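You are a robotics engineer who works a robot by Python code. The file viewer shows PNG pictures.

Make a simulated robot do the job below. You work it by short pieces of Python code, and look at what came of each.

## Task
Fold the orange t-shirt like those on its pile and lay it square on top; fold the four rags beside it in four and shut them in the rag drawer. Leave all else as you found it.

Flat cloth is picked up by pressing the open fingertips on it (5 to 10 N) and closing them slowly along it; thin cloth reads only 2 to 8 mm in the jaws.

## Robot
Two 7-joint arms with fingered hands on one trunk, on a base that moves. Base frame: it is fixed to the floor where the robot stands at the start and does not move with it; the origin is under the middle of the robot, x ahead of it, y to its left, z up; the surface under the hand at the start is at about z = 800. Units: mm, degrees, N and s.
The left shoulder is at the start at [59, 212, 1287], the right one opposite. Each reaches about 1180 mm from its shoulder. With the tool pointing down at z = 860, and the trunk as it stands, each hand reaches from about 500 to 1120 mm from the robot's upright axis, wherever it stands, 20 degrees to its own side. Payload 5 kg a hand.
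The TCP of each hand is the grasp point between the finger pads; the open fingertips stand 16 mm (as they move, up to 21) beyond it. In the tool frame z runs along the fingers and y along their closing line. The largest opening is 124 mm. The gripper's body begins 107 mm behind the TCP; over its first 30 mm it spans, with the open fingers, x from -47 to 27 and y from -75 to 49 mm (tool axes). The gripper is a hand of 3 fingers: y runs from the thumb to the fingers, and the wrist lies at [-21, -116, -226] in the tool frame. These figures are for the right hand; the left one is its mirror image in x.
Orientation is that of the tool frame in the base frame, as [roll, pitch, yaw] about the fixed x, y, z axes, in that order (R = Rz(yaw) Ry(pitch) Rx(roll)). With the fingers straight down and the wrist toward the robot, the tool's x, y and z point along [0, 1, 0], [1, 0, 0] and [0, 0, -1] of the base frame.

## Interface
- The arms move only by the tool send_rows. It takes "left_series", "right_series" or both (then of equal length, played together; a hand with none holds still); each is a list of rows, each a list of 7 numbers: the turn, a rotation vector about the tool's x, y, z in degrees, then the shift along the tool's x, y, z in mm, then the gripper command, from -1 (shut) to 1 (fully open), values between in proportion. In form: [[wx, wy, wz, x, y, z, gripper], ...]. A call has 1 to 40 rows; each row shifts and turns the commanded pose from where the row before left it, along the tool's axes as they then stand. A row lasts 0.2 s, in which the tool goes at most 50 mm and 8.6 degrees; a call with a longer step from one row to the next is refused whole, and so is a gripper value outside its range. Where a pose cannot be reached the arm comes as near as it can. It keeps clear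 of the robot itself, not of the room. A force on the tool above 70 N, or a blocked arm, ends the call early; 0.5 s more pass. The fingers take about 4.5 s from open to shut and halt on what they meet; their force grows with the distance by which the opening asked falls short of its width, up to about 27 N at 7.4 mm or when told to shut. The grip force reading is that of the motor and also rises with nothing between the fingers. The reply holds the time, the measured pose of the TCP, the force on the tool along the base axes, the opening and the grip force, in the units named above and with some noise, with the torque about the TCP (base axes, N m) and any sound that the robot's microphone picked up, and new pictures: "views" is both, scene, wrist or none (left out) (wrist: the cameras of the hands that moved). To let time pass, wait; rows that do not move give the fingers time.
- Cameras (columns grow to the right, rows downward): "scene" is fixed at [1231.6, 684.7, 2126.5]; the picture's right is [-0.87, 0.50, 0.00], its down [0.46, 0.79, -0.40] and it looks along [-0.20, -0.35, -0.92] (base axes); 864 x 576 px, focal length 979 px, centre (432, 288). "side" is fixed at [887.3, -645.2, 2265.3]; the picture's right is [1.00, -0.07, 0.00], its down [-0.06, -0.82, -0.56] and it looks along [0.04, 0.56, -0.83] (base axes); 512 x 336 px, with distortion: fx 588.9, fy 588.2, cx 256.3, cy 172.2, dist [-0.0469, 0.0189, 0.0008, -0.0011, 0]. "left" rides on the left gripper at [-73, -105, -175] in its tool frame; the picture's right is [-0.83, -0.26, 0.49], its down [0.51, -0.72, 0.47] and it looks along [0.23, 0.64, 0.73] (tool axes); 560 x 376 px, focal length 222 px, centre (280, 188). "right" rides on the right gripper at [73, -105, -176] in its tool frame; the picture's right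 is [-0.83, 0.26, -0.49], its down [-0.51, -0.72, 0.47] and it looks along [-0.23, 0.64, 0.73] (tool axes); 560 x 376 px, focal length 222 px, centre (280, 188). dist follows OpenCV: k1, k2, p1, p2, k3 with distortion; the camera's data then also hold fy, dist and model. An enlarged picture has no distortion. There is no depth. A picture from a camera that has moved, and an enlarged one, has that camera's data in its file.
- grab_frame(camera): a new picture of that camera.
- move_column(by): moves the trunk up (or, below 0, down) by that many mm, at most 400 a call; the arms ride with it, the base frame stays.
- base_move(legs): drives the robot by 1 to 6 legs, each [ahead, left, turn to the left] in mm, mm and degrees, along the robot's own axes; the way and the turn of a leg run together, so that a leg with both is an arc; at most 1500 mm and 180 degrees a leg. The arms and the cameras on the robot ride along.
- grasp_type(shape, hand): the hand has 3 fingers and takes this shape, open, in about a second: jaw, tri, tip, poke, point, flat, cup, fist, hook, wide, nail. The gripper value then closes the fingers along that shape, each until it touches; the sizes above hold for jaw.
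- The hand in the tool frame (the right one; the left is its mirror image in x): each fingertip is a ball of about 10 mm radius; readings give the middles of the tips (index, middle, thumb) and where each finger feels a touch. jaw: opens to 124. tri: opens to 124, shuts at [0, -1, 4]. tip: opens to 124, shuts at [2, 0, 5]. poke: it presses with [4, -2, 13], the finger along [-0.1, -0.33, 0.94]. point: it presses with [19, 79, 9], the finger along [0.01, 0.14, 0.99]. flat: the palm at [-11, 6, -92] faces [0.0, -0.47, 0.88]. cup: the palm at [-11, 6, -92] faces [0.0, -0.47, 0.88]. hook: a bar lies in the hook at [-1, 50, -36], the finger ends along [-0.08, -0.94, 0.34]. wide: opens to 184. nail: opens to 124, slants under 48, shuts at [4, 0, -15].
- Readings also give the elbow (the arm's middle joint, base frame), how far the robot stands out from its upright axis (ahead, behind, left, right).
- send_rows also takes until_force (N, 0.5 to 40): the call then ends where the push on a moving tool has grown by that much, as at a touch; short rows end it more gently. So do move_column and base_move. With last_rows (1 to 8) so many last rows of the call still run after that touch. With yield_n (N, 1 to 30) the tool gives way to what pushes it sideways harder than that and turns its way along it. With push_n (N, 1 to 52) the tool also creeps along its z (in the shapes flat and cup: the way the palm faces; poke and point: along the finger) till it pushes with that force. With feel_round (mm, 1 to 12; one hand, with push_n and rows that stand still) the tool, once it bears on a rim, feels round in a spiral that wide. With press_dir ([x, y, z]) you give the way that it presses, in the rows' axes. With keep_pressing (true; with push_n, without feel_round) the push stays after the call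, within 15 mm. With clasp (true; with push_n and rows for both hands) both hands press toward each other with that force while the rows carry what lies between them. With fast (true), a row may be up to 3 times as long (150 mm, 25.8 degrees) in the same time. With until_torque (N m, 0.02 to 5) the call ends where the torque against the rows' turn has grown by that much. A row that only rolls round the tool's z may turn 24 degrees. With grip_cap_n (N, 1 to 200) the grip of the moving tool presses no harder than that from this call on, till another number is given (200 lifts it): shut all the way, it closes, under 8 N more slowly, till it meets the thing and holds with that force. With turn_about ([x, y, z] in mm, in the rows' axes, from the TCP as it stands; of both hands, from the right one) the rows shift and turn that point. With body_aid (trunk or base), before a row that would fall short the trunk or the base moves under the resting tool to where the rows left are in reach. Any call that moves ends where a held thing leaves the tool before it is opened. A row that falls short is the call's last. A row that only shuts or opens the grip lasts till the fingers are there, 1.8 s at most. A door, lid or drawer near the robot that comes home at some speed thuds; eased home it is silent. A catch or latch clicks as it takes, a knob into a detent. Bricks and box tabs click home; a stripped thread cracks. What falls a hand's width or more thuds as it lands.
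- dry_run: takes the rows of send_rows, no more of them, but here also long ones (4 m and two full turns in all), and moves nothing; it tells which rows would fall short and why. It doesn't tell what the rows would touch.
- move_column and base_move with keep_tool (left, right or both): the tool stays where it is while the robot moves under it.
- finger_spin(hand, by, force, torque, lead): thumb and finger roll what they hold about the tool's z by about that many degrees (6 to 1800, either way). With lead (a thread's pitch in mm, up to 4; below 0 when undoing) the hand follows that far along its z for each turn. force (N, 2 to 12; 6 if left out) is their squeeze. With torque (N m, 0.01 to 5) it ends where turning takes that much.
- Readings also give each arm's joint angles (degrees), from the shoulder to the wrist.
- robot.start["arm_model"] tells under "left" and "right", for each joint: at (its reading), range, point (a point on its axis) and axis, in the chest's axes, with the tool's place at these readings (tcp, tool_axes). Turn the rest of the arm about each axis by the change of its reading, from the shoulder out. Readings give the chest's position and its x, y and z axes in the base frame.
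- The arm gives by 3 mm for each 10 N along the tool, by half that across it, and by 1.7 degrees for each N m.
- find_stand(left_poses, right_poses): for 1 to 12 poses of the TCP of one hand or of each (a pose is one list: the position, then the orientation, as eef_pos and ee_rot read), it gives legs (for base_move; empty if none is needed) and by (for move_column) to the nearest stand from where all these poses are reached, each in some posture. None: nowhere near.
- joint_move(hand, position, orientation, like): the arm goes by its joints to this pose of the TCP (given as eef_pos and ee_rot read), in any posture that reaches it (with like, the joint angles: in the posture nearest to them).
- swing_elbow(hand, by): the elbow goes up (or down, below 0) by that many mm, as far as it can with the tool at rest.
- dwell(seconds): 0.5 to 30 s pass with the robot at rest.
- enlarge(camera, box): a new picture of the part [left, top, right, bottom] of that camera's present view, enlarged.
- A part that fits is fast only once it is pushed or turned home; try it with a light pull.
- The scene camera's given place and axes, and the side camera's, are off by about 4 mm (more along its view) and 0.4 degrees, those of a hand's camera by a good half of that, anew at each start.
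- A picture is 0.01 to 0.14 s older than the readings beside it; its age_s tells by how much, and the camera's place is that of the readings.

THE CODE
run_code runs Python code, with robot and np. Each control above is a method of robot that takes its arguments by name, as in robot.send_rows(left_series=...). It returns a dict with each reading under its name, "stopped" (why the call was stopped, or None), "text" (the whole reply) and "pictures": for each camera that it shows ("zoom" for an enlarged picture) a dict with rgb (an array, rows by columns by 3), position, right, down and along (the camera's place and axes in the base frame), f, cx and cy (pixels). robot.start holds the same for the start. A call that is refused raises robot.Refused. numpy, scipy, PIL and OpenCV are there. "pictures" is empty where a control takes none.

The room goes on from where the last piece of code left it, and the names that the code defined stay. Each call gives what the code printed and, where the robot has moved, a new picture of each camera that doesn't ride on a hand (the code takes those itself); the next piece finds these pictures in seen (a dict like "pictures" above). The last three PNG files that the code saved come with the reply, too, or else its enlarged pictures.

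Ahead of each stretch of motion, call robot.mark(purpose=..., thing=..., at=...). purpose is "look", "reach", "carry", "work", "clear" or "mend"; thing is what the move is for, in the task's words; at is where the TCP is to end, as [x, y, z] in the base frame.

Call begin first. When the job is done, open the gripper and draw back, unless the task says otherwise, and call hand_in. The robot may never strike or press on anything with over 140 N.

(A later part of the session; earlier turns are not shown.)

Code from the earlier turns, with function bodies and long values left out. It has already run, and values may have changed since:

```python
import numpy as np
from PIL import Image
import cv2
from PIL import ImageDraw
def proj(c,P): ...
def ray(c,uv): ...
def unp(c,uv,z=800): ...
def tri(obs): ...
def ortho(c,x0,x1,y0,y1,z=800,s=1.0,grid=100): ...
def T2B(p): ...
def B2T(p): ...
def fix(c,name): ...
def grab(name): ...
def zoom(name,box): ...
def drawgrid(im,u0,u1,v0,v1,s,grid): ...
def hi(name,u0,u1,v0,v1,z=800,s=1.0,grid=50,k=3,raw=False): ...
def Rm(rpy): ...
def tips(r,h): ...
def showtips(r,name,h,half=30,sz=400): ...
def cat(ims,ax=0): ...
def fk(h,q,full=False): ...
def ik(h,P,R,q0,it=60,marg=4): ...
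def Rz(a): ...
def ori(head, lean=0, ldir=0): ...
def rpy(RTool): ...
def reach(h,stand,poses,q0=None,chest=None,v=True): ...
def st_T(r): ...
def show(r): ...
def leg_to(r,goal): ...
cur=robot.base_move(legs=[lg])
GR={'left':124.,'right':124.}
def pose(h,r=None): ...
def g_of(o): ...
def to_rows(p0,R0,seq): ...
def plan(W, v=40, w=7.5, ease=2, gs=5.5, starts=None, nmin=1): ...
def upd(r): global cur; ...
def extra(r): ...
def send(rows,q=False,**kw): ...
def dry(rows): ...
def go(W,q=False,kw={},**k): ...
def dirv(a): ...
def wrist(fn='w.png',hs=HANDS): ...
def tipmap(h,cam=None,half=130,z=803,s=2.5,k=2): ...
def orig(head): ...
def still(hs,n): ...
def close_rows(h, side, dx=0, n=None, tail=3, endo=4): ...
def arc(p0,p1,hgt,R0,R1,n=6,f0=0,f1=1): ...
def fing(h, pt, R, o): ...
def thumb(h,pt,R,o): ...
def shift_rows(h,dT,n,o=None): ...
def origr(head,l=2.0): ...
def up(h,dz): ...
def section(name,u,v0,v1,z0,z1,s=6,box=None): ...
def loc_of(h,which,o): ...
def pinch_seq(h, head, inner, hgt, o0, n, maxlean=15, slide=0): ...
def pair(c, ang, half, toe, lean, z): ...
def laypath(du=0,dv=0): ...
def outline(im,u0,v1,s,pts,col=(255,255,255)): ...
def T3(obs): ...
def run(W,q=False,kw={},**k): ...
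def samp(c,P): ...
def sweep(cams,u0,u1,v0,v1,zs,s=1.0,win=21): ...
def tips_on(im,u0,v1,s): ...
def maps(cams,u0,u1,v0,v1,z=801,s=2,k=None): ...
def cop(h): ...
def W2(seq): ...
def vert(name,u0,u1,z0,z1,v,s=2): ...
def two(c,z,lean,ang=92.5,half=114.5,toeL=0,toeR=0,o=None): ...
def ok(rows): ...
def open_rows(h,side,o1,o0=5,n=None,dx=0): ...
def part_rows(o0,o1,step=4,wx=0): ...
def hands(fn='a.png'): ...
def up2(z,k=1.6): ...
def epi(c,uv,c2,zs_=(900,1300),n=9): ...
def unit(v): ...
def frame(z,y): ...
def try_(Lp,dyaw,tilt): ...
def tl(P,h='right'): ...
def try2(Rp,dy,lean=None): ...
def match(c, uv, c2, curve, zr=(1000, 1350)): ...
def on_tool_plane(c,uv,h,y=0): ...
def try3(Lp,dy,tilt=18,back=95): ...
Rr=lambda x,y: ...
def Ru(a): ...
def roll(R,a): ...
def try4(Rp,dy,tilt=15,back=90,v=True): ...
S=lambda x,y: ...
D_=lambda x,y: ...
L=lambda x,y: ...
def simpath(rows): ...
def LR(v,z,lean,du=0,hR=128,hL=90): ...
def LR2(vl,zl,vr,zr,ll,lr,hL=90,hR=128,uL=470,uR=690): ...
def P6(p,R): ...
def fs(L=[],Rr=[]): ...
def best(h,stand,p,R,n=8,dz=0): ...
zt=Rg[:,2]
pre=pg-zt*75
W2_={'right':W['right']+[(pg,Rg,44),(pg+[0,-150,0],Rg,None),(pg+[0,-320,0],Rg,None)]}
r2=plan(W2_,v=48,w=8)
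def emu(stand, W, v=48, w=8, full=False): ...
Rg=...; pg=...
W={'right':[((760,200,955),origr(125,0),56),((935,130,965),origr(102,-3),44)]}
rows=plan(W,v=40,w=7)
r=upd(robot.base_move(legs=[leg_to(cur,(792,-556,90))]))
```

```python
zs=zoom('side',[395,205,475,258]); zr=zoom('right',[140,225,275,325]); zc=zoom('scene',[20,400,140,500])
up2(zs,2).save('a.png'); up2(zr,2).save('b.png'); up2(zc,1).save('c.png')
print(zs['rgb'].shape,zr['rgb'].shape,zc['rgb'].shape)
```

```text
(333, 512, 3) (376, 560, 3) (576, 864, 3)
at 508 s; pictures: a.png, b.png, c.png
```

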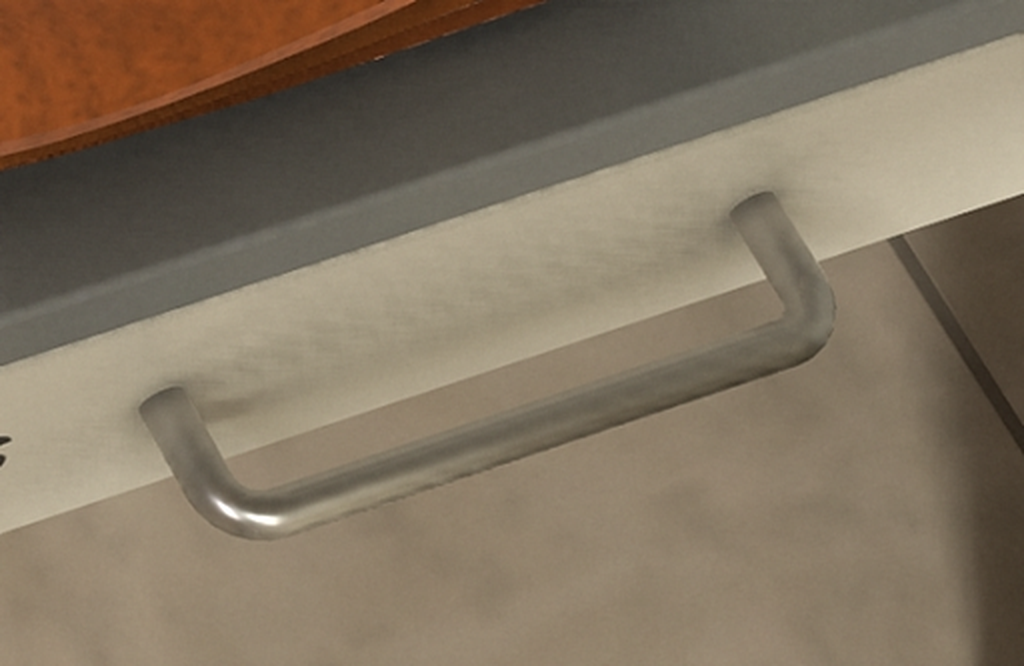

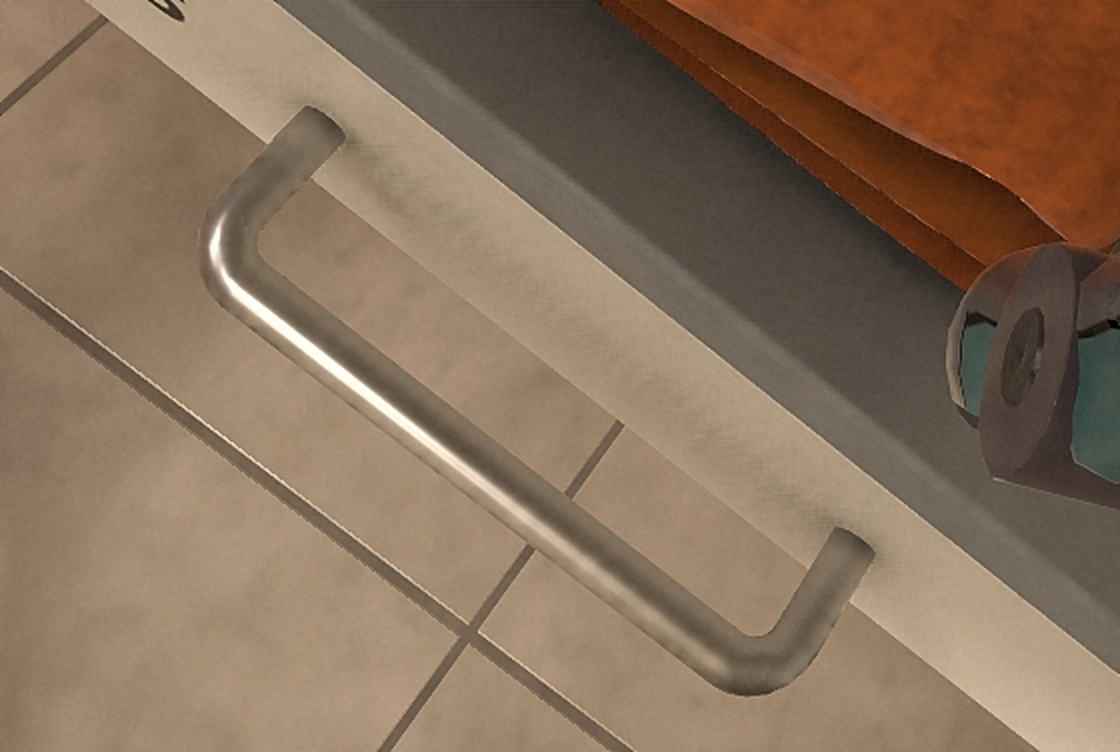

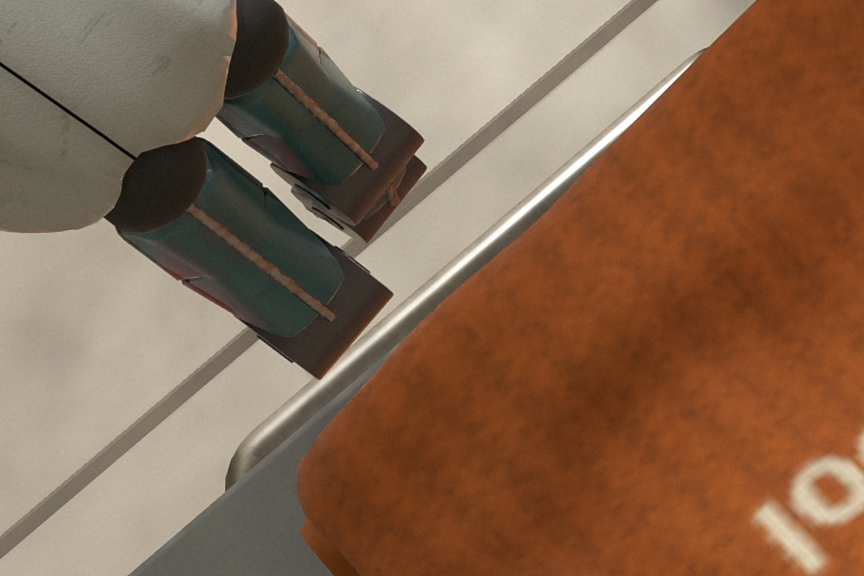

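```python
for nm,a,b in [('L foot',(165,404),(322,127)),('R foot',(752,207),(852,546)),('L bend',(243,510),(229,250)),('R bend',(803,327),(757,663))]:
    print(nm,T3([(zs,np.array(a)/2),(zr,np.array(b)/2)]))
print('R bend 3',T3([(zs,np.array((803,327))/2),(zr,np.array((757,663))/2),(zc,(250,464))]))
for z in (705,715,725,735):
    print(z,'scene',B2T(unp(zc,(460,268),z)).round(1),'side',B2T(unp(zs,(270,216),z)).round(1),'right',B2T(unp(zr,(245,238),z)).round(1))
print('table edge', B2T(unp(zr,(300,124),800)).round(1), B2T(unp(zs,(256,73),800)).round(1))
```

```text
L foot (array([966.6,   6.9, 715. ]), array([0.9, 0.9]))
R foot (array([1131.1,    9.2,  708.4]), array([3., 3.]))
L bend (array([970.6, -25.2, 716.2]), array([1.2, 1.2]))
R bend (array([1124. ,  -25.2,  712.6]), array([2.8, 2.8]))
R bend 3 (array([1115. ,  -30. ,  730.2]), array([2.2, 5.6, 3.5]))
705 scene [1046.2  -43.4  705. ] side [1052.3  -24.4  705. ] right [1049.7  -28.8  705. ]
715 scene [1045.5  -39.1  715. ] side [1047.3  -28.3  715. ] right [1048.6  -30.5  715. ]
725 scene [1044.8  -34.7  725. ] side [1042.2  -32.1  725. ] right [1047.6  -32.2  725. ]
735 scene [1044.   -30.3  735. ] side [1037.2  -35.9  735. ] right [1046.5  -33.9  735. ]
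table edge [1029.9   -1.8  800. ] [1035.1    7.   800. ]
at 508 s; pictures: none, as the robot has not moved
```

```python
def toolview(h,cam,x0,box=(-100,100,-140,30),s=4):
    p,R=pose(h); ys=box[0]+(np.arange((box[1]-box[0])*s)+.5)/s; zs_=box[2]+(np.arange((box[3]-box[2])*s)+.5)/s
    Y,Z=np.meshgrid(ys,zs_); P=T2B(p+np.stack([np.full_like(Y,x0),Y,Z],-1)@R.T)
    uv=np.nan_to_num(proj(cam,P),nan=-1).astype(np.float32)
    im=Image.fromarray(cv2.remap(np.ascontiguousarray(cam['rgb']),uv[...,0]-.5,uv[...,1]-.5,cv2.INTER_CUBIC)); d=ImageDraw.Draw(im)
    for y in range(box[0],box[1]+1,20): d.line([(y-box[0])*s,0,(y-box[0])*s,im.height],fill=(0,200,200)); d.text(((y-box[0])*s+2,2),str(y),fill=(255,255,0))
    for z in range(box[2],box[3]+1,20): d.line([0,(z-box[2])*s,im.width,(z-box[2])*s],fill=(0,200,200)); d.text((2,(z-box[2])*s+2),str(z),fill=(255,255,0))
    return im
zz=zoom('side',[425,135,512,200]); 
cat([toolview('right',zz,15),toolview('right',grab('right'),20)],1).save('a.png')
for ug,ln in ((1065,40),(1080,45),(1065,50),(1085,50)):
    Rg=origr(90,ln); pg=np.array([ug,-32.5,725.])
    W={'right':[((ug,-60,900),origr(96,0),None),((ug,-100,820),origr(92,ln*.55),None),(pg-Rg[:,2]*70,Rg,None),(pg,Rg,None),(pg+[0,-150,0],Rg,None),(pg+[0,-320,0],Rg,None)]}
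    r_=plan(W,v=35,w=7); print(ug,ln,len(r_['right']),ok(r_))
```

```text
1065 40 22 (False, 'right hand would fall short: row 5, 6 (row 5: joint 4 at its end (1 is at the shoulder); short by 18.0 mm and 4.0 degrees; another posture of the arm reaches the last pose; with body_aid the robot looks for a place from ')
1080 45 23 (False, 'right hand would fall short: row 6 (row 6: joint 4 at its end (1 is at the shoulder); short by 26.0 mm and 7.0 degrees; another posture of the arm reaches the last pose; with body_aid the robot looks for a place from whi')
1065 50 24 (False, 'right hand would fall short: row 5, 6, 7, 8, 19, 20, 21, 22, 23, 24 (row 5: joint 4 at its end (1 is at the shoulder); short by 13.0 mm and 3.0 degrees; another posture of the arm reaches the last pose; with body_aid the')
1085 50 24 (True, 'every row is in reach')
at 508 s; pictures: scene, side, a.png
```

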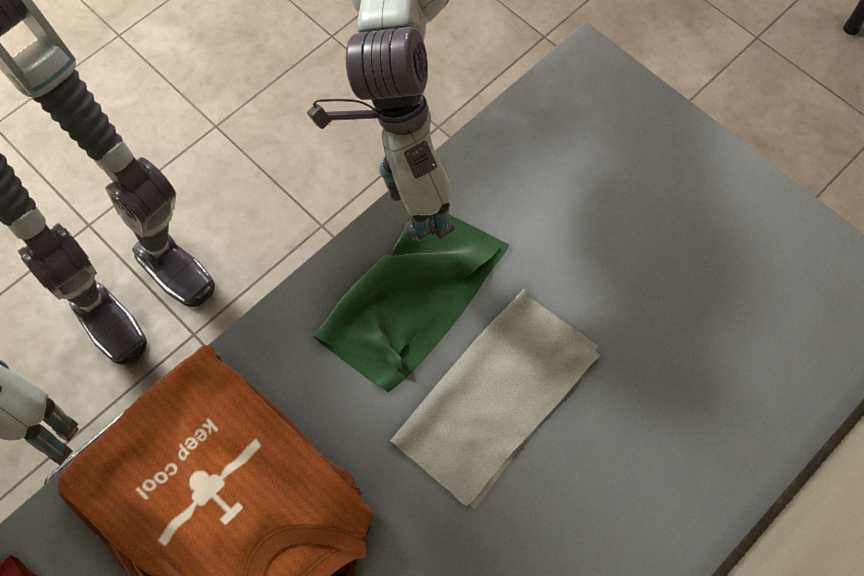

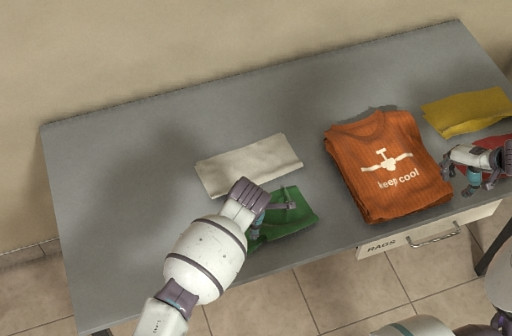

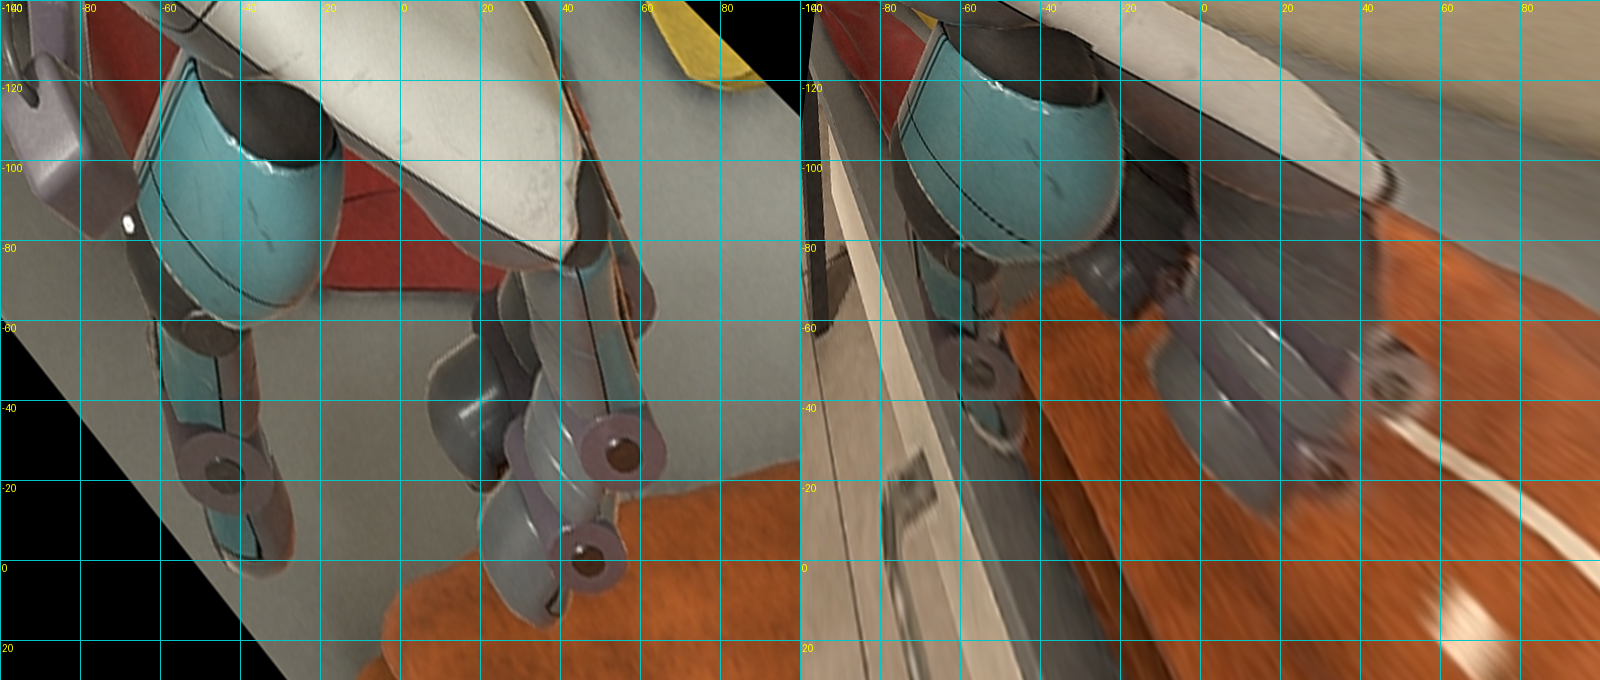

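```python
ug=1083; Rg=origr(90,55); pg=np.array([ug,-32.5,725.])
W={'right':[((1068,-70,915),origr(97,-6),40),((ug,-100,815),origr(92,12),36),((ug,-92,775),origr(90,38),34),(pg-Rg[:,2]*55,Rg,34)]}
Wf={'right':W['right']+[(pg,Rg,None),(pg+[0,-150,0],Rg,None),(pg+[0,-320,0],Rg,None)]}
print(ok(plan(Wf,v=40,w=8)))
rows=plan(W,v=35,w=7); print(len(rows['right']),ok(rows)); assert ok(rows)[0]
robot.mark(purpose='reach',thing='rag drawer',at=list(T2B(pg).round()))
send(rows)
zr2=zoom('right',[130,130,400,376]); up2(zr2,2).save('a.png')
up2(zoom('side',[395,195,495,275]),2).save('b.png')
```

```text
(True, 'every row is in reach')
14 (True, 'every row is in reach')
  >> ["right joints allow a turn about the tool's z of: [170.0, -100.0]"]
t=510.9 stopped: None stand [ 789.5 -548.9   89.7] chest z 1292.9
  left [505.   91.6 914.7] head 80 z [-0.04 -0.2  -0.98] F [ 0.   0.5 -0.8] open 33.9 gf 0.1 q [80, 65, -67, 117, 58, -70, 42] el [ 159. -283. 1173.]
  right [1082.3  -77.4  756.7] head 90 z [ 0.    0.82 -0.58] F [ 0.  -0.3 -0.7] open 34.5 gf 0.0 q [67, 64, -121, 119, -71, -92, 130] el [1420. -339. 1102.]
at 511 s; pictures: scene, side, a.png, b.png
```

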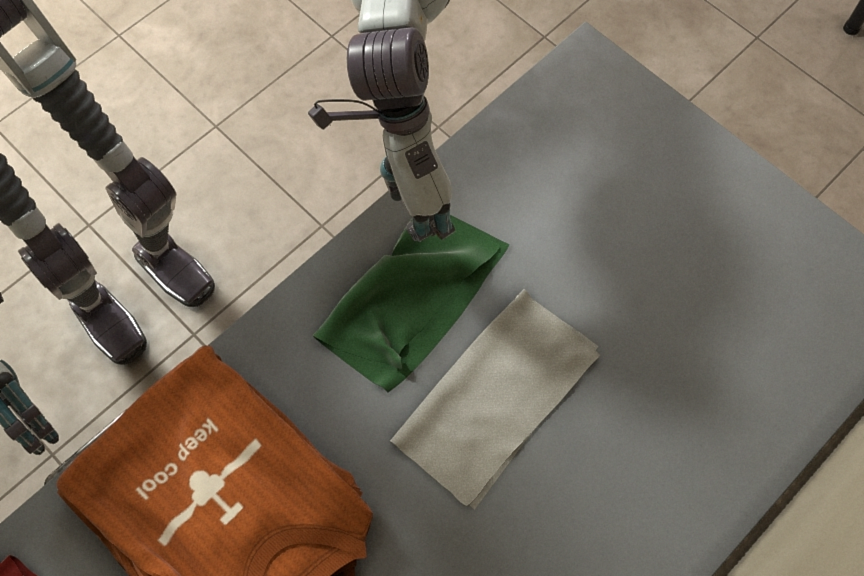

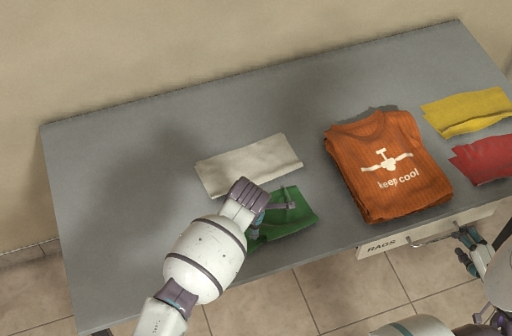

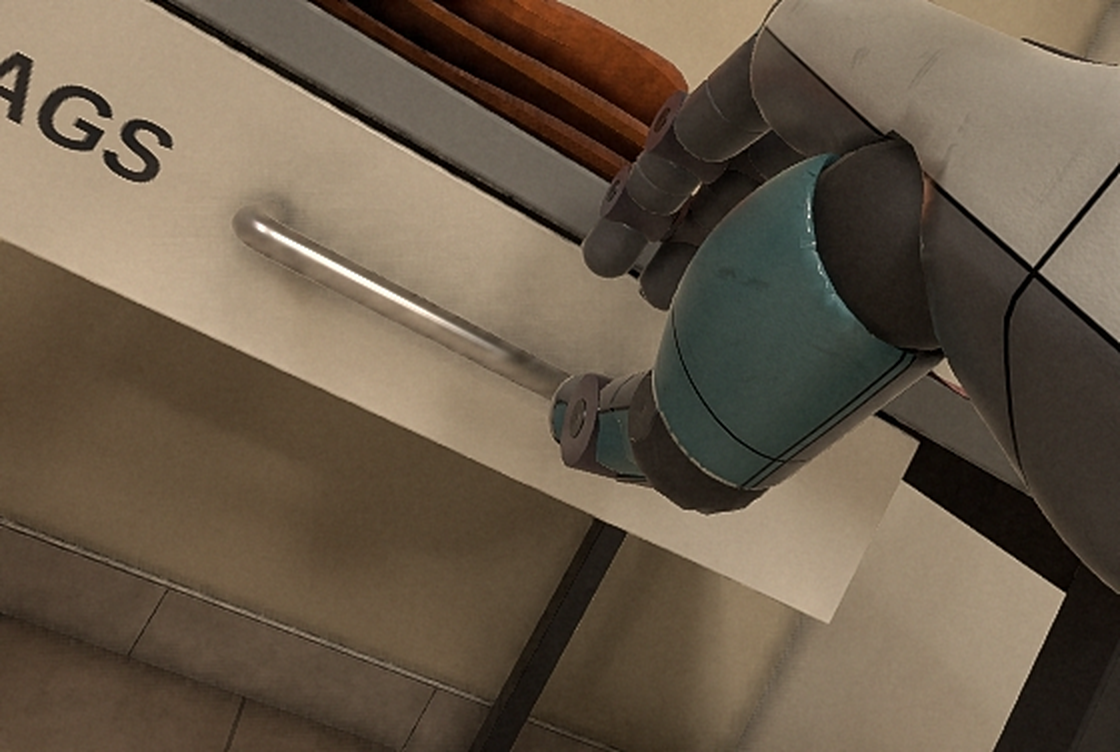

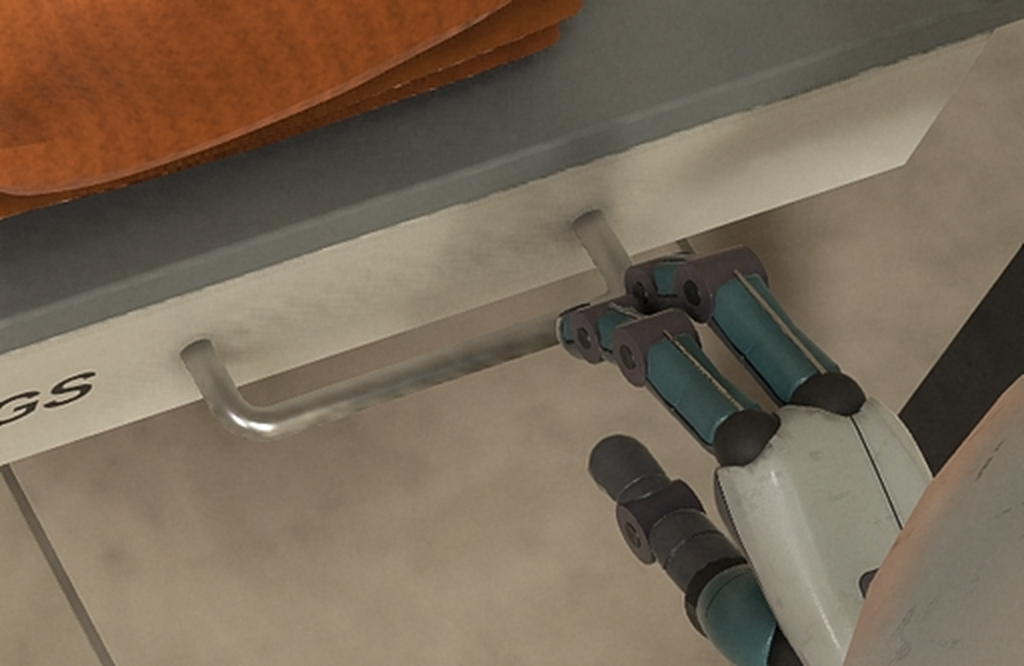

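```python
def vz_line(cam,uv):
    a=B2T(cam['position']); b=B2T(unp(cam,uv,700)); return a[1:],b[1:]-a[1:]
def isect(l1,l2):
    t=np.linalg.solve(np.c_[l1[1],-l2[1]],l2[0]-l1[0]); return l1[0]+t[0]*l1[1]
bar=isect(vz_line(zr,(245,238)),vz_line(zr2,(430/2,320/2))); print('bar v,z',bar.round(1))
def on_v(cam,uv,v):
    a=B2T(cam['position']); d=B2T(unp(cam,uv,700))-a; return a+d*(v-a[1])/d[1]
print('left bend',T3([(zr,(229/2,250/2)),(zr2,(256/2,228/2))]))
for nm,uv in [('front top',(400,146)),('front bottom',(300,381)),('front right top',(920,443)),('front right bottom',(829,623)),('table lower edge',(420,147)),('table top edge',(420,88))]:
    print(nm,on_v(zr2,np.array(uv)/2,3).round(1))
print('front bottom',isect(vz_line(zr,(620/2,422/2)),vz_line(zr2,(150,381/2))).round(1))
print('table top edge',isect(vz_line(zr,(300,124)),vz_line(zr2,(210,44))).round(1))
```

```text
bar v,z [-31.8 722.5]
left bend (array([972.2, -27.5, 722.5]), array([0.7, 0.7]))
front top [997.9   3.  770.6]
front bottom [1012.     3.   672.2]
front right top [1285.6    3.   770.6]
front right bottom [1284.8    3.   673.6]
table lower edge [1004.8    3.   774.2]
table top edge [992.8   3.  794.7]
front bottom [  5.  671.5]
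table top edge [-2.000e-01  7.944e+02]
at 511 s; pictures: none, as the robot has not moved
```

```python
pg=np.array([1081,-31.8,722.5])+Rg[:,2]*2
robot.mark(purpose='reach',thing='rag drawer',at=list(T2B(pg).round()))
rows=plan({'right':[(pg,Rg,30)]},v=14); send(rows,q=True)
send({'right':[[0,0,0,0,0,0,-1]]*2}); GR['right']=0
print({k:cur[k] for k in cur if k.startswith('right') and ('touch' in k or 'feel' in k)})
robot.mark(purpose='work',thing='rag drawer',at=list(T2B(pg+[0,-280,0]).round()))
p,R=pose('right'); d=R.T@np.array([0,-1,0.])
r=send({'right':[[0,0,0,*(d*5),-1]]*8},until_force=25,yield_n=8)
up2(zoom('side',[340,180,512,300]),2).save('b.png')
```

```text
>> ["right joints allow a turn about the tool's z of: [180.0, -110.0]"]
  >> ['left_mean force: [-0.05, 0.25, -0.74]', 'right_mean force: [-0.11, 0.46, -0.41]', 'right_touch: [[6.9, 5.5, -2.7], [-15.3, 6.0, -1.0], [0.6, -4.4, -3.2]]', "right joints allow a turn about the tool's z of: [180.0, -110.0]"]
t=514.7 stopped: None stand [ 789.5 -548.9   89.7] chest z 1293.0
  left [505.2  92.  914.4] head 80 z [-0.04 -0.2  -0.98] F [ 0.1  0.4 -0.7] open 33.9 gf 0.0 q [80, 65, -67, 117, 58, -70, 42] el [ 159. -283. 1173.]
  right [1081.4  -28.1  719.2] head 90 z [ 0.    0.82 -0.57] F [-0.5  2.6 -0.6] open 5.5 gf 26.8 q [67, 60, -119, 111, -68, -89, 133] el [1400. -314. 1080.]
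{'right_touch': [[6.9, 5.5, -2.7], [-15.3, 6.0, -1.0], [0.6, -4.4, -3.2]]}
  >> ['right_touch: [[7.5, 5.0, -4.4], [-15.1, 3.8, -1.9], [0.3, -4.9, -4.8]]', "right joints allow a turn about the tool's z of: [170.0, -120.0]"]
t=516.7 stopped: None stand [ 789.5 -549.    89.7] chest z 1293.1
  left [505.3  91.8 914.4] head 80 z [-0.04 -0.2  -0.98] F [-0.2  0.1 -0.6] open 33.9 gf 0.1 q [80, 65, -67, 117, 58, -70, 42] el [ 159. -283. 1173.]
  right [1081.5  -68.1  718.1] head 90 z [ 0.    0.82 -0.57] F [-0.3  2.6 -3.4] open 4.6 gf 26.9 q [64, 61, -119, 113, -71, -92, 132] el [1404. -330. 1076.]
at 517 s; pictures: scene, side, b.png
```

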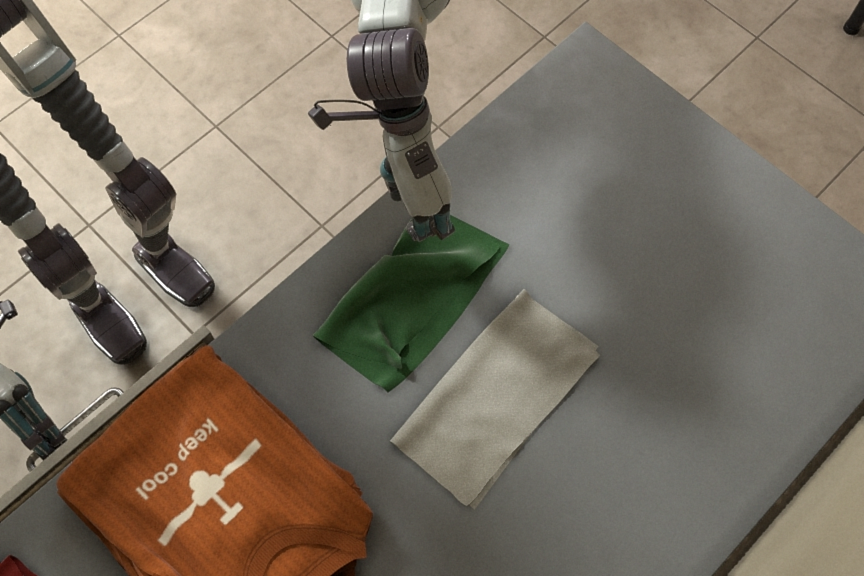

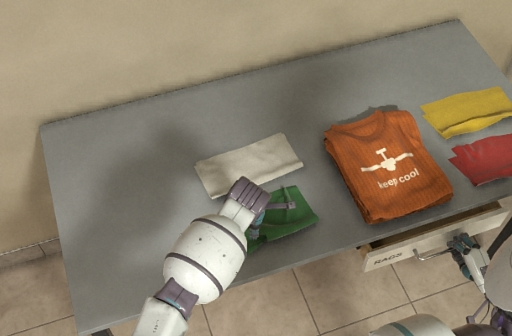

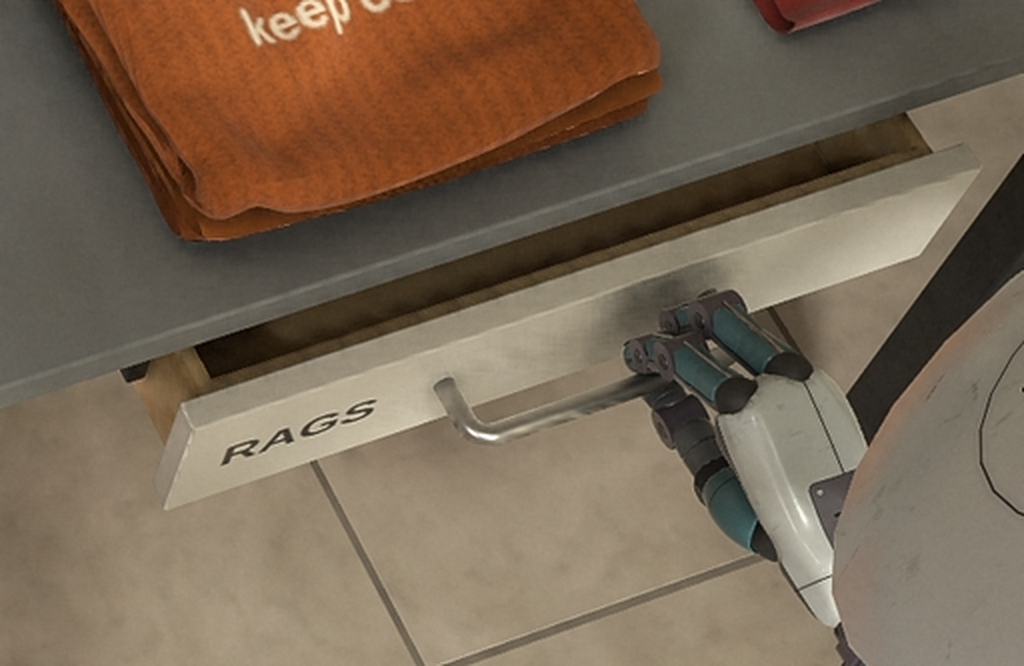

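```python
p,R=pose('right'); d=R.T@np.array([0,-1,0.])
rws=[[0,0,0,*(d*s),-1] for s in (6,11,15,17,17,17,17,17,15,12,9,7)]
print(ok({'right':rws+[[0,0,0,*(d*5),-1]]*20}))
r=send({'right':rws},yield_n=8,q=True)
p,R=pose('right'); d=R.T@np.array([0,-1,0.])
r=send({'right':[[0,0,0,*(d*5),-1]]*20},until_force=9,yield_n=8)
up2(zoom('side',[330,180,512,336]),2).save('b.png')
up2(zoom('scene',[0,230,300,520]),1.4).save('c.png')
```

```text
(True, 'every row is in reach')
  >> ['right_touch: [[6.3, 3.5, -3.5], [-14.4, 2.9, -2.0], [1.4, -6.3, -5.1]]', "right joints allow a turn about the tool's z of: [70.0, -110.0]"]
  >> ['right_touch: [[6.9, 3.7, -3.0], [-15.2, 2.8, -2.7], [1.3, -5.8, -4.6]]', "right joints allow a turn about the tool's z of: [60.0, -160.0]"]
t=523.9 stopped: None stand [ 789.5 -549.    89.7] chest z 1293.1
  left [505.1  91.8 914.3] head 80 z [-0.04 -0.2  -0.98] F [-0.1  0.1 -0.7] open 33.9 gf 0.1 q [80, 65, -67, 117, 58, -70, 42] el [ 159. -283. 1173.]
  right [1081.5 -326.5  717.5] head 91 z [ 0.    0.82 -0.57] F [-3.5  2.8 -8.5] open 4.4 gf 26.8 q [40, 62, -123, 116, -92, -110, 127] el [1410. -434. 1037.]
at 524 s; pictures: scene, side, b.png, c.png
```

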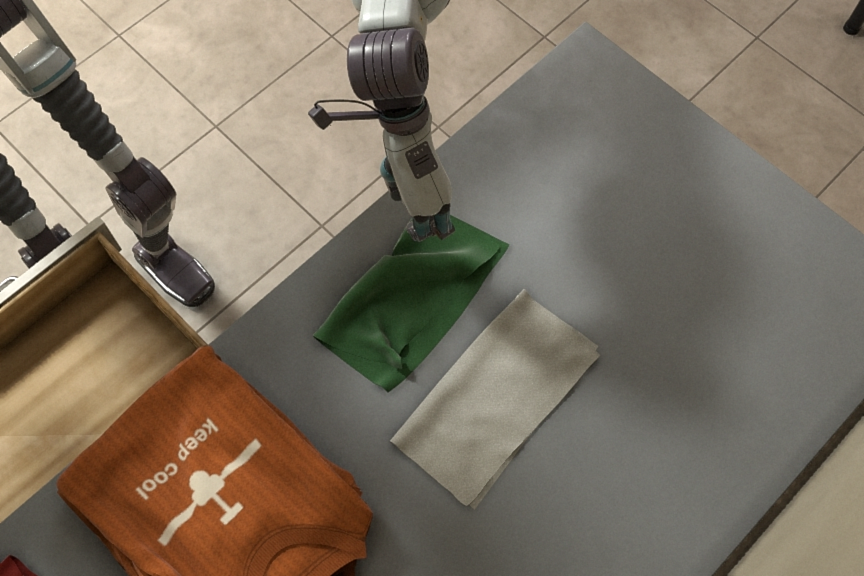

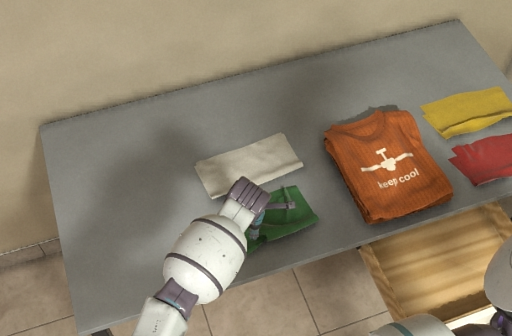

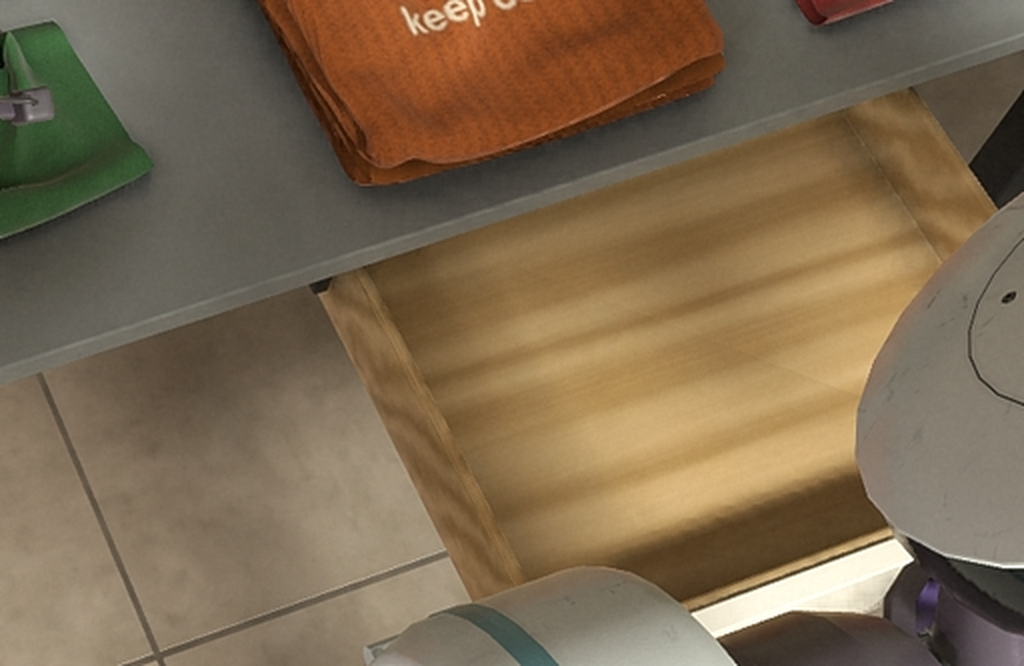

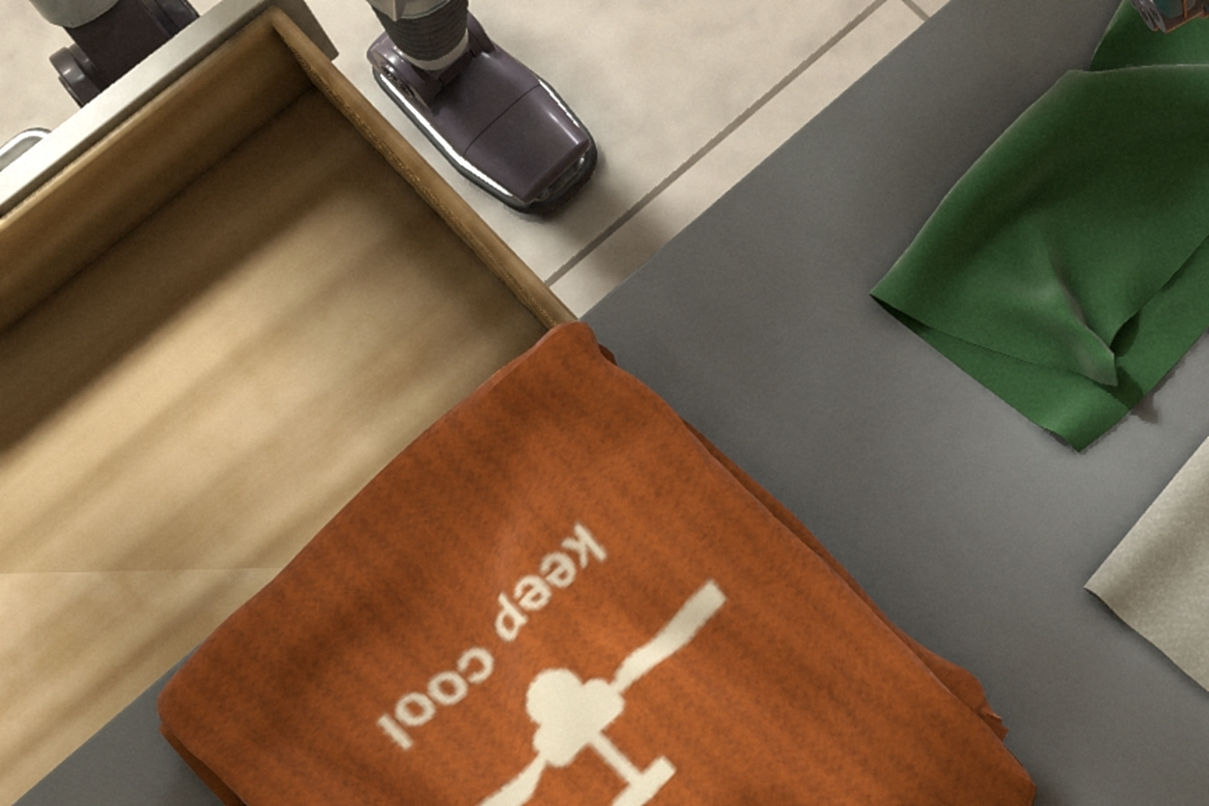

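```python
zc=zoom('scene',[0,230,300,520]); zs=zoom('side',[330,180,512,336])
k=1.4
for z in (745,755,765): print('inner top corner',z,B2T(unp(zc,(275/k,22/k),z)).round(1),'left wall top in',B2T(unp(zc,(500/k,280/k),z)).round(1),'| side',B2T(unp(zs,(372/2,280/2),z)).round(1),'right wall top',B2T(unp(zs,(950/2,142/2),z)).round(1))
for z in (670,680,690): print('inner bottom corner',z,B2T(unp(zc,(316/k,88/k),z)).round(1),'floor edge left',B2T(unp(zc,(520/k,310/k),z)).round(1),'floor edge right',B2T(unp(zs,(890/2,185/2),z)).round(1))
p,R=pose('right'); d=R.T@np.array([0,-1,0.])
for n in (6,8,10): print(n*5,ok({'right':[[0,0,0,*(d*5),-1]]*n}))
def layL(v,uf=992):
    return [((735,v,905),ori(0),None),((790,v,866),ori(0),None),((860,v,828),origr(0,-6),None),((920,v,775),origr(0,-16),None),((uf-25,v,726),origr(0,-27),None),((uf,v,706),origr(0,-33),None),((uf+35,v,712),origr(0,-33),None),((uf+40,v,850),origr(0,-10),None)]
for v in (-70,-210,-228):
    W={'left':[((562,160,860),ori(9),None),((562,160,820),ori(9),None),((562,150,985),ori(9),None),((650,(v+100)/2-20,975),ori(4),None)]+layL(v)}
    print(v,emu(st_T(cur),W,v=60,w=14))
```

```text
inner top corner 745 [ 823.6 -279.4  745. ] left wall top in [833.6 -67.6 745. ] | side [838.7   4.9 745. ] right wall top [1272.1  -30.7  745. ]
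inner top corner 755 [ 824.5 -273.2  755. ] left wall top in [834.4 -62.9 755. ] | side [8.35e+02 8.00e-01 7.55e+02] right wall top [1265.6  -34.6  755. ]
inner top corner 765 [ 825.4 -267.   765. ] left wall top in [835.1 -58.3 765. ] | side [831.3  -3.3 765. ] right wall top [1259.   -38.5  765. ]
inner bottom corner 670 [ 826.9 -273.9  670. ] floor edge left [831.3 -80.3 670. ] floor edge right [1259.6  -18.6  670. ]
inner bottom corner 680 [ 827.6 -268.1  680. ] floor edge left [832.1 -75.7 680. ] floor edge right [1253.4  -22.4  680. ]
inner bottom corner 690 [ 828.4 -262.3  690. ] floor edge left [832.8 -71.2 690. ] floor edge right [1247.2  -26.2  690. ]
30 (True, 'every row is in reach')
40 (True, 'every row is in reach')
50 (True, 'every row is in reach')
-70 (23, 'every row is in reach')
-210 (25, 'left hand would fall short: row 15, 16, 17 (row 15: joint 4 at its end (1 is at the shoulder); short by 6.0 mm and 0.0 degrees; another posture of the arm reaches the las')
-228 (25, 'left hand would fall short: row 15, 16, 17, 18 (row 15: joint 4 at its end (1 is at the shoulder); short by 21.0 mm and 0.0 degrees; another posture of the arm reaches th')
at 524 s; pictures: scene, side, 1763_zoom.png, 1764_zoom.png
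```

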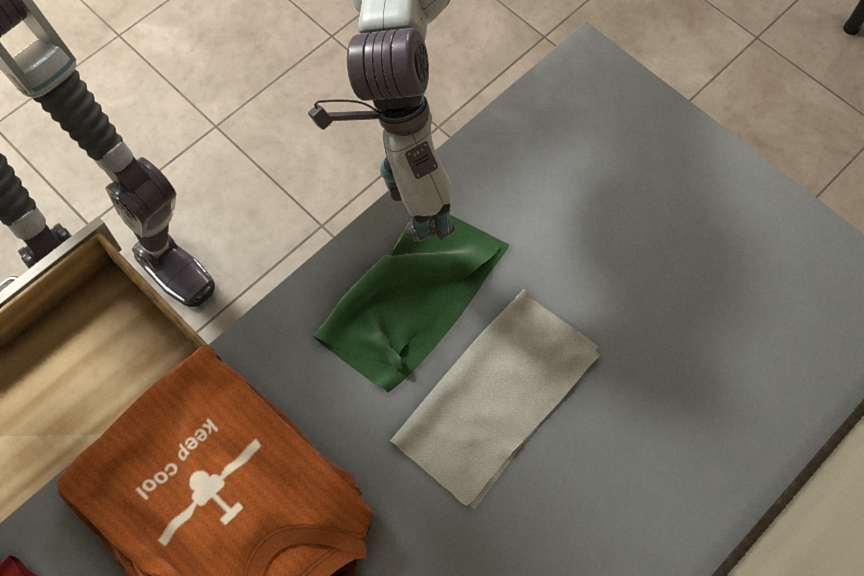

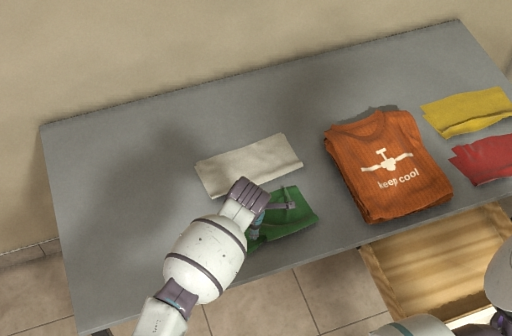

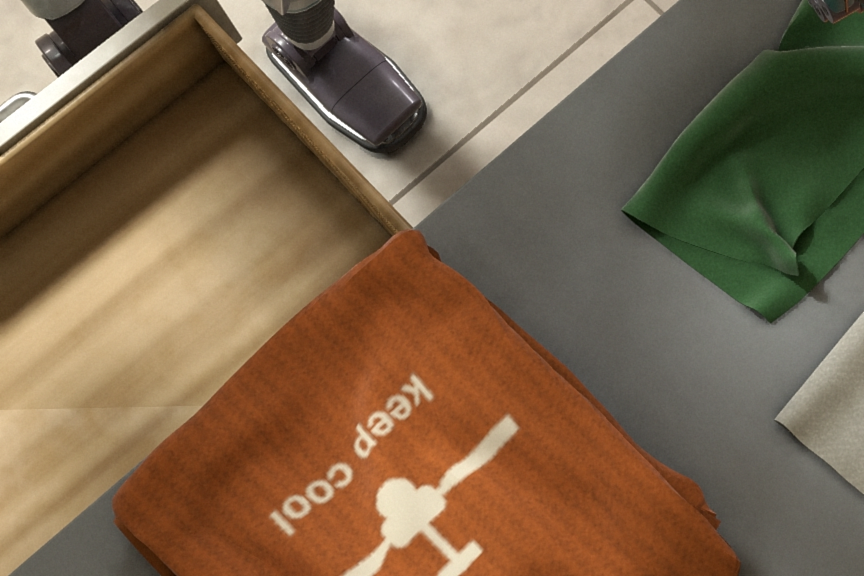

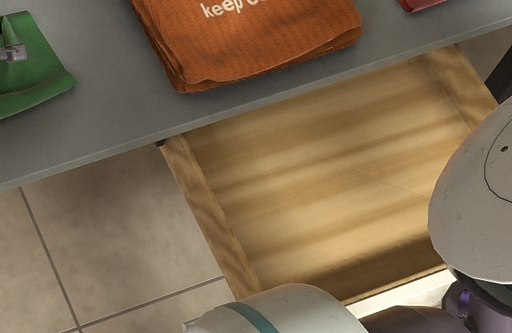

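```python
def layR(v,uf=1098):
    return [((1353,v,905),ori(180),None),((1298,v,866),ori(180),None),((1228,v,828),origr(180,-6),None),((1168,v,775),origr(180,-16),None),((uf+25,v,726),origr(180,-27),None),((uf,v,706),origr(180,-33),None),((uf-35,v,712),origr(180,-33),None),((uf-40,v,850),origr(180,-10),None)]
p,R=pose('right'); p1=p+[0,-25,0]
out=[(p1,R,None),(p1-R[:,2]*32,R,None),((1130,-385,800),origr(95,35),None)]
for nm,mid in [('180',[((1230,-250,890),origr(125,10),None),((1320,-20,910),origr(165,0),None),((1350,127,860),ori(180),None),((1350,127,820),ori(180),None),((1350,120,985),ori(180),None)]),
               ('0',[((1230,-250,890),origr(65,10),None),((1320,-20,910),origr(20,0),None),((1350,127,860),ori(0),None),((1350,127,820),ori(0),None),((1350,120,985),ori(0),None),((1370,0,975),ori(60),None),((1390,-120,950),ori(120),None)])]:
    for v in (-65,-208):
        print(nm,v,emu(st_T(cur),{'right':out+mid+[((1385,v/2-30,950),ori(175),None)]+layR(v)},v=80,w=18,full=True))
mid=[((1230,-250,890),origr(125,10),None),((1320,-20,910),origr(165,0),None),((1350,315,860),ori(180),None),((1350,315,820),ori(180),None),((1350,290,985),ori(180),None)]
print('yellow180',emu(st_T(cur),{'right':out+mid},v=80,w=18,full=True))
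```

```text
180 -65 (22, 'right hand would fall short: row 6, 7, 8, 9, 10, 11, 12, 13, 14, 15, 16, 17, 18, 19 (row 6: joint 2, 7 at its end (1 is at the shoulder); short by 56.0 mm and 9.0 degrees; another posture of the arm reaches the last pose; with body_aid the robot looks for a place from which the rows are in reach)')
180 -208 (23, 'right hand would fall short: row 6, 7, 8, 9, 10, 11, 12, 13, 14, 15, 16, 17, 21 (row 6: joint 2, 7 at its end (1 is at the shoulder); short by 62.0 mm and 10.0 degrees; another posture of the arm reaches the last pose; with body_aid the robot looks for a place from which the rows are in reach)')
0 -65 (29, 'right hand would fall short: row 3, 4, 5, 6, 7, 8, 9, 10, 11, 12, 13, 14, 15, 16, 17 (row 3: joint 4 at its end (1 is at the shoulder); short by 29.0 mm and 6.0 degrees; another posture of the arm reaches the last pose; with body_aid the robot looks for a place from which the rows are in reach)')
0 -208 (30, 'right hand would fall short: row 3, 4, 5, 6, 7, 8, 9, 10, 11, 12, 13, 14, 15, 16, 17 (row 3: joint 4 at its end (1 is at the shoulder); short by 25.0 mm and 5.0 degrees; another posture of the arm reaches the last pose; with body_aid the robot looks for a place from which the rows are in reach)')
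yellow180 (15, 'right hand would fall short: row 6, 7, 8, 9, 10, 11, 12, 13, 14, 15 (row 6: joint 2, 7 at its end (1 is at the shoulder); short by 48.0 mm and 7.0 degrees; another posture of the arm reaches the last pose; with body_aid the robot looks for a place from which the rows are in reach)')
at 524 s; pictures: scene, side
```

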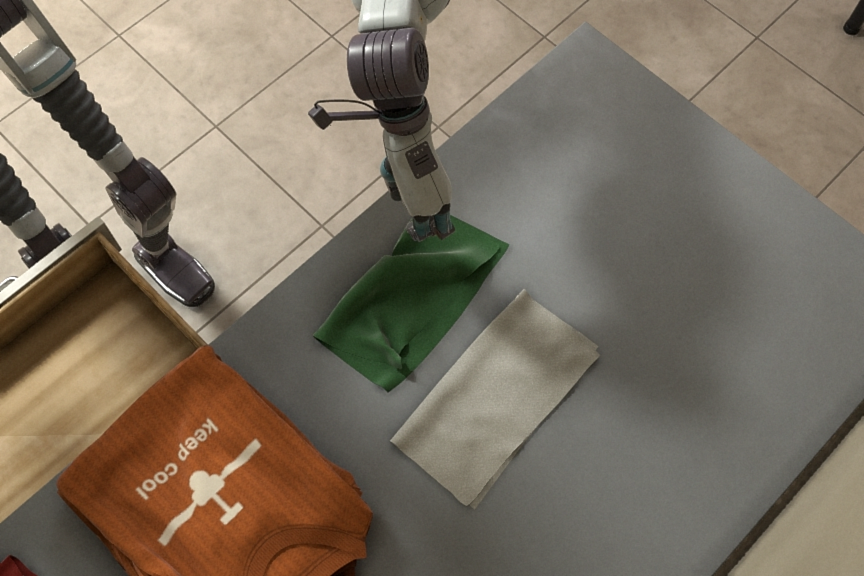

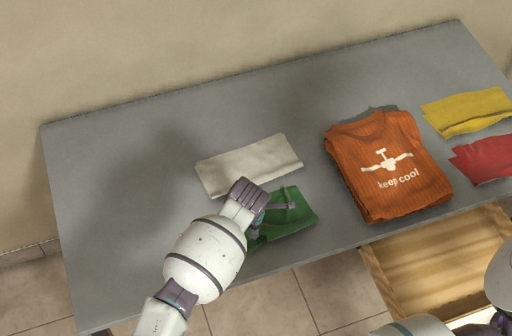

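```python
p,R=pose('right'); p1=p+[0,-25,0]
out=[(p1,R,None),(p1-R[:,2]*32,R,None)]
for nm,mid in [('a',[((1170,-385,790),origr(90,35),None),((1290,-270,850),origr(90,8),None),((1340,-80,900),origr(100,-3),None),((1350,60,900),ori(150),None)]),
               ('b',[((1170,-385,790),origr(90,35),None),((1300,-270,850),origr(80,5),None),((1340,-60,920),origr(80,-8),None),((1350,60,910),ori(130),None)]),
               ('c',[((1140,-385,790),origr(90,35),None),((1230,-240,840),origr(90,0),None),((1280,-40,930),origr(90,-10),None),((1330,80,920),ori(130),None)])]:
    t=[((1350,127,860),ori(180),None),((1350,127,820),ori(180),None),((1350,120,985),ori(180),None)]
    print(nm,emu(st_T(cur),{'right':out+mid+t},v=60,w=12,full=True))
    for v in (-65,-208):
        print('   ',v,emu(st_T(cur),{'right':out+mid+t+[((1385,v/2-30,950),ori(180),None)]+layR(v)},v=80,w=18,full=True))
```

```text
a (20, 'every row is in reach')
    -65 (24, 'every row is in reach')
    -208 (25, 'every row is in reach')
b (22, 'every row is in reach')
    -65 (25, 'every row is in reach')
    -208 (27, 'every row is in reach')
c (21, 'right hand would fall short: row 5, 6, 7, 8 (row 5: joint 4 at its end (1 is at the shoulder); short by 39.0 mm and 7.0 degrees; another posture of the arm reaches the last pose; with body_aid the robot looks for a place from which the rows are in reach)')
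    -65 (25, 'right hand would fall short: row 4, 5, 6, 7 (row 4: joint 4 at its end (1 is at the shoulder); short by 68.0 mm and 11.0 degrees; another posture of the arm reaches the last pose; with body_aid the robot looks for a place from which the rows are in reach)')
    -208 (26, 'right hand would fall short: row 4, 5, 6, 7 (row 4: joint 4 at its end (1 is at the shoulder); short by 74.0 mm and 13.0 degrees; another posture of the arm reaches the last pose; with body_aid the robot looks for a place from which the rows are in reach)')
at 524 s; pictures: scene, side
```

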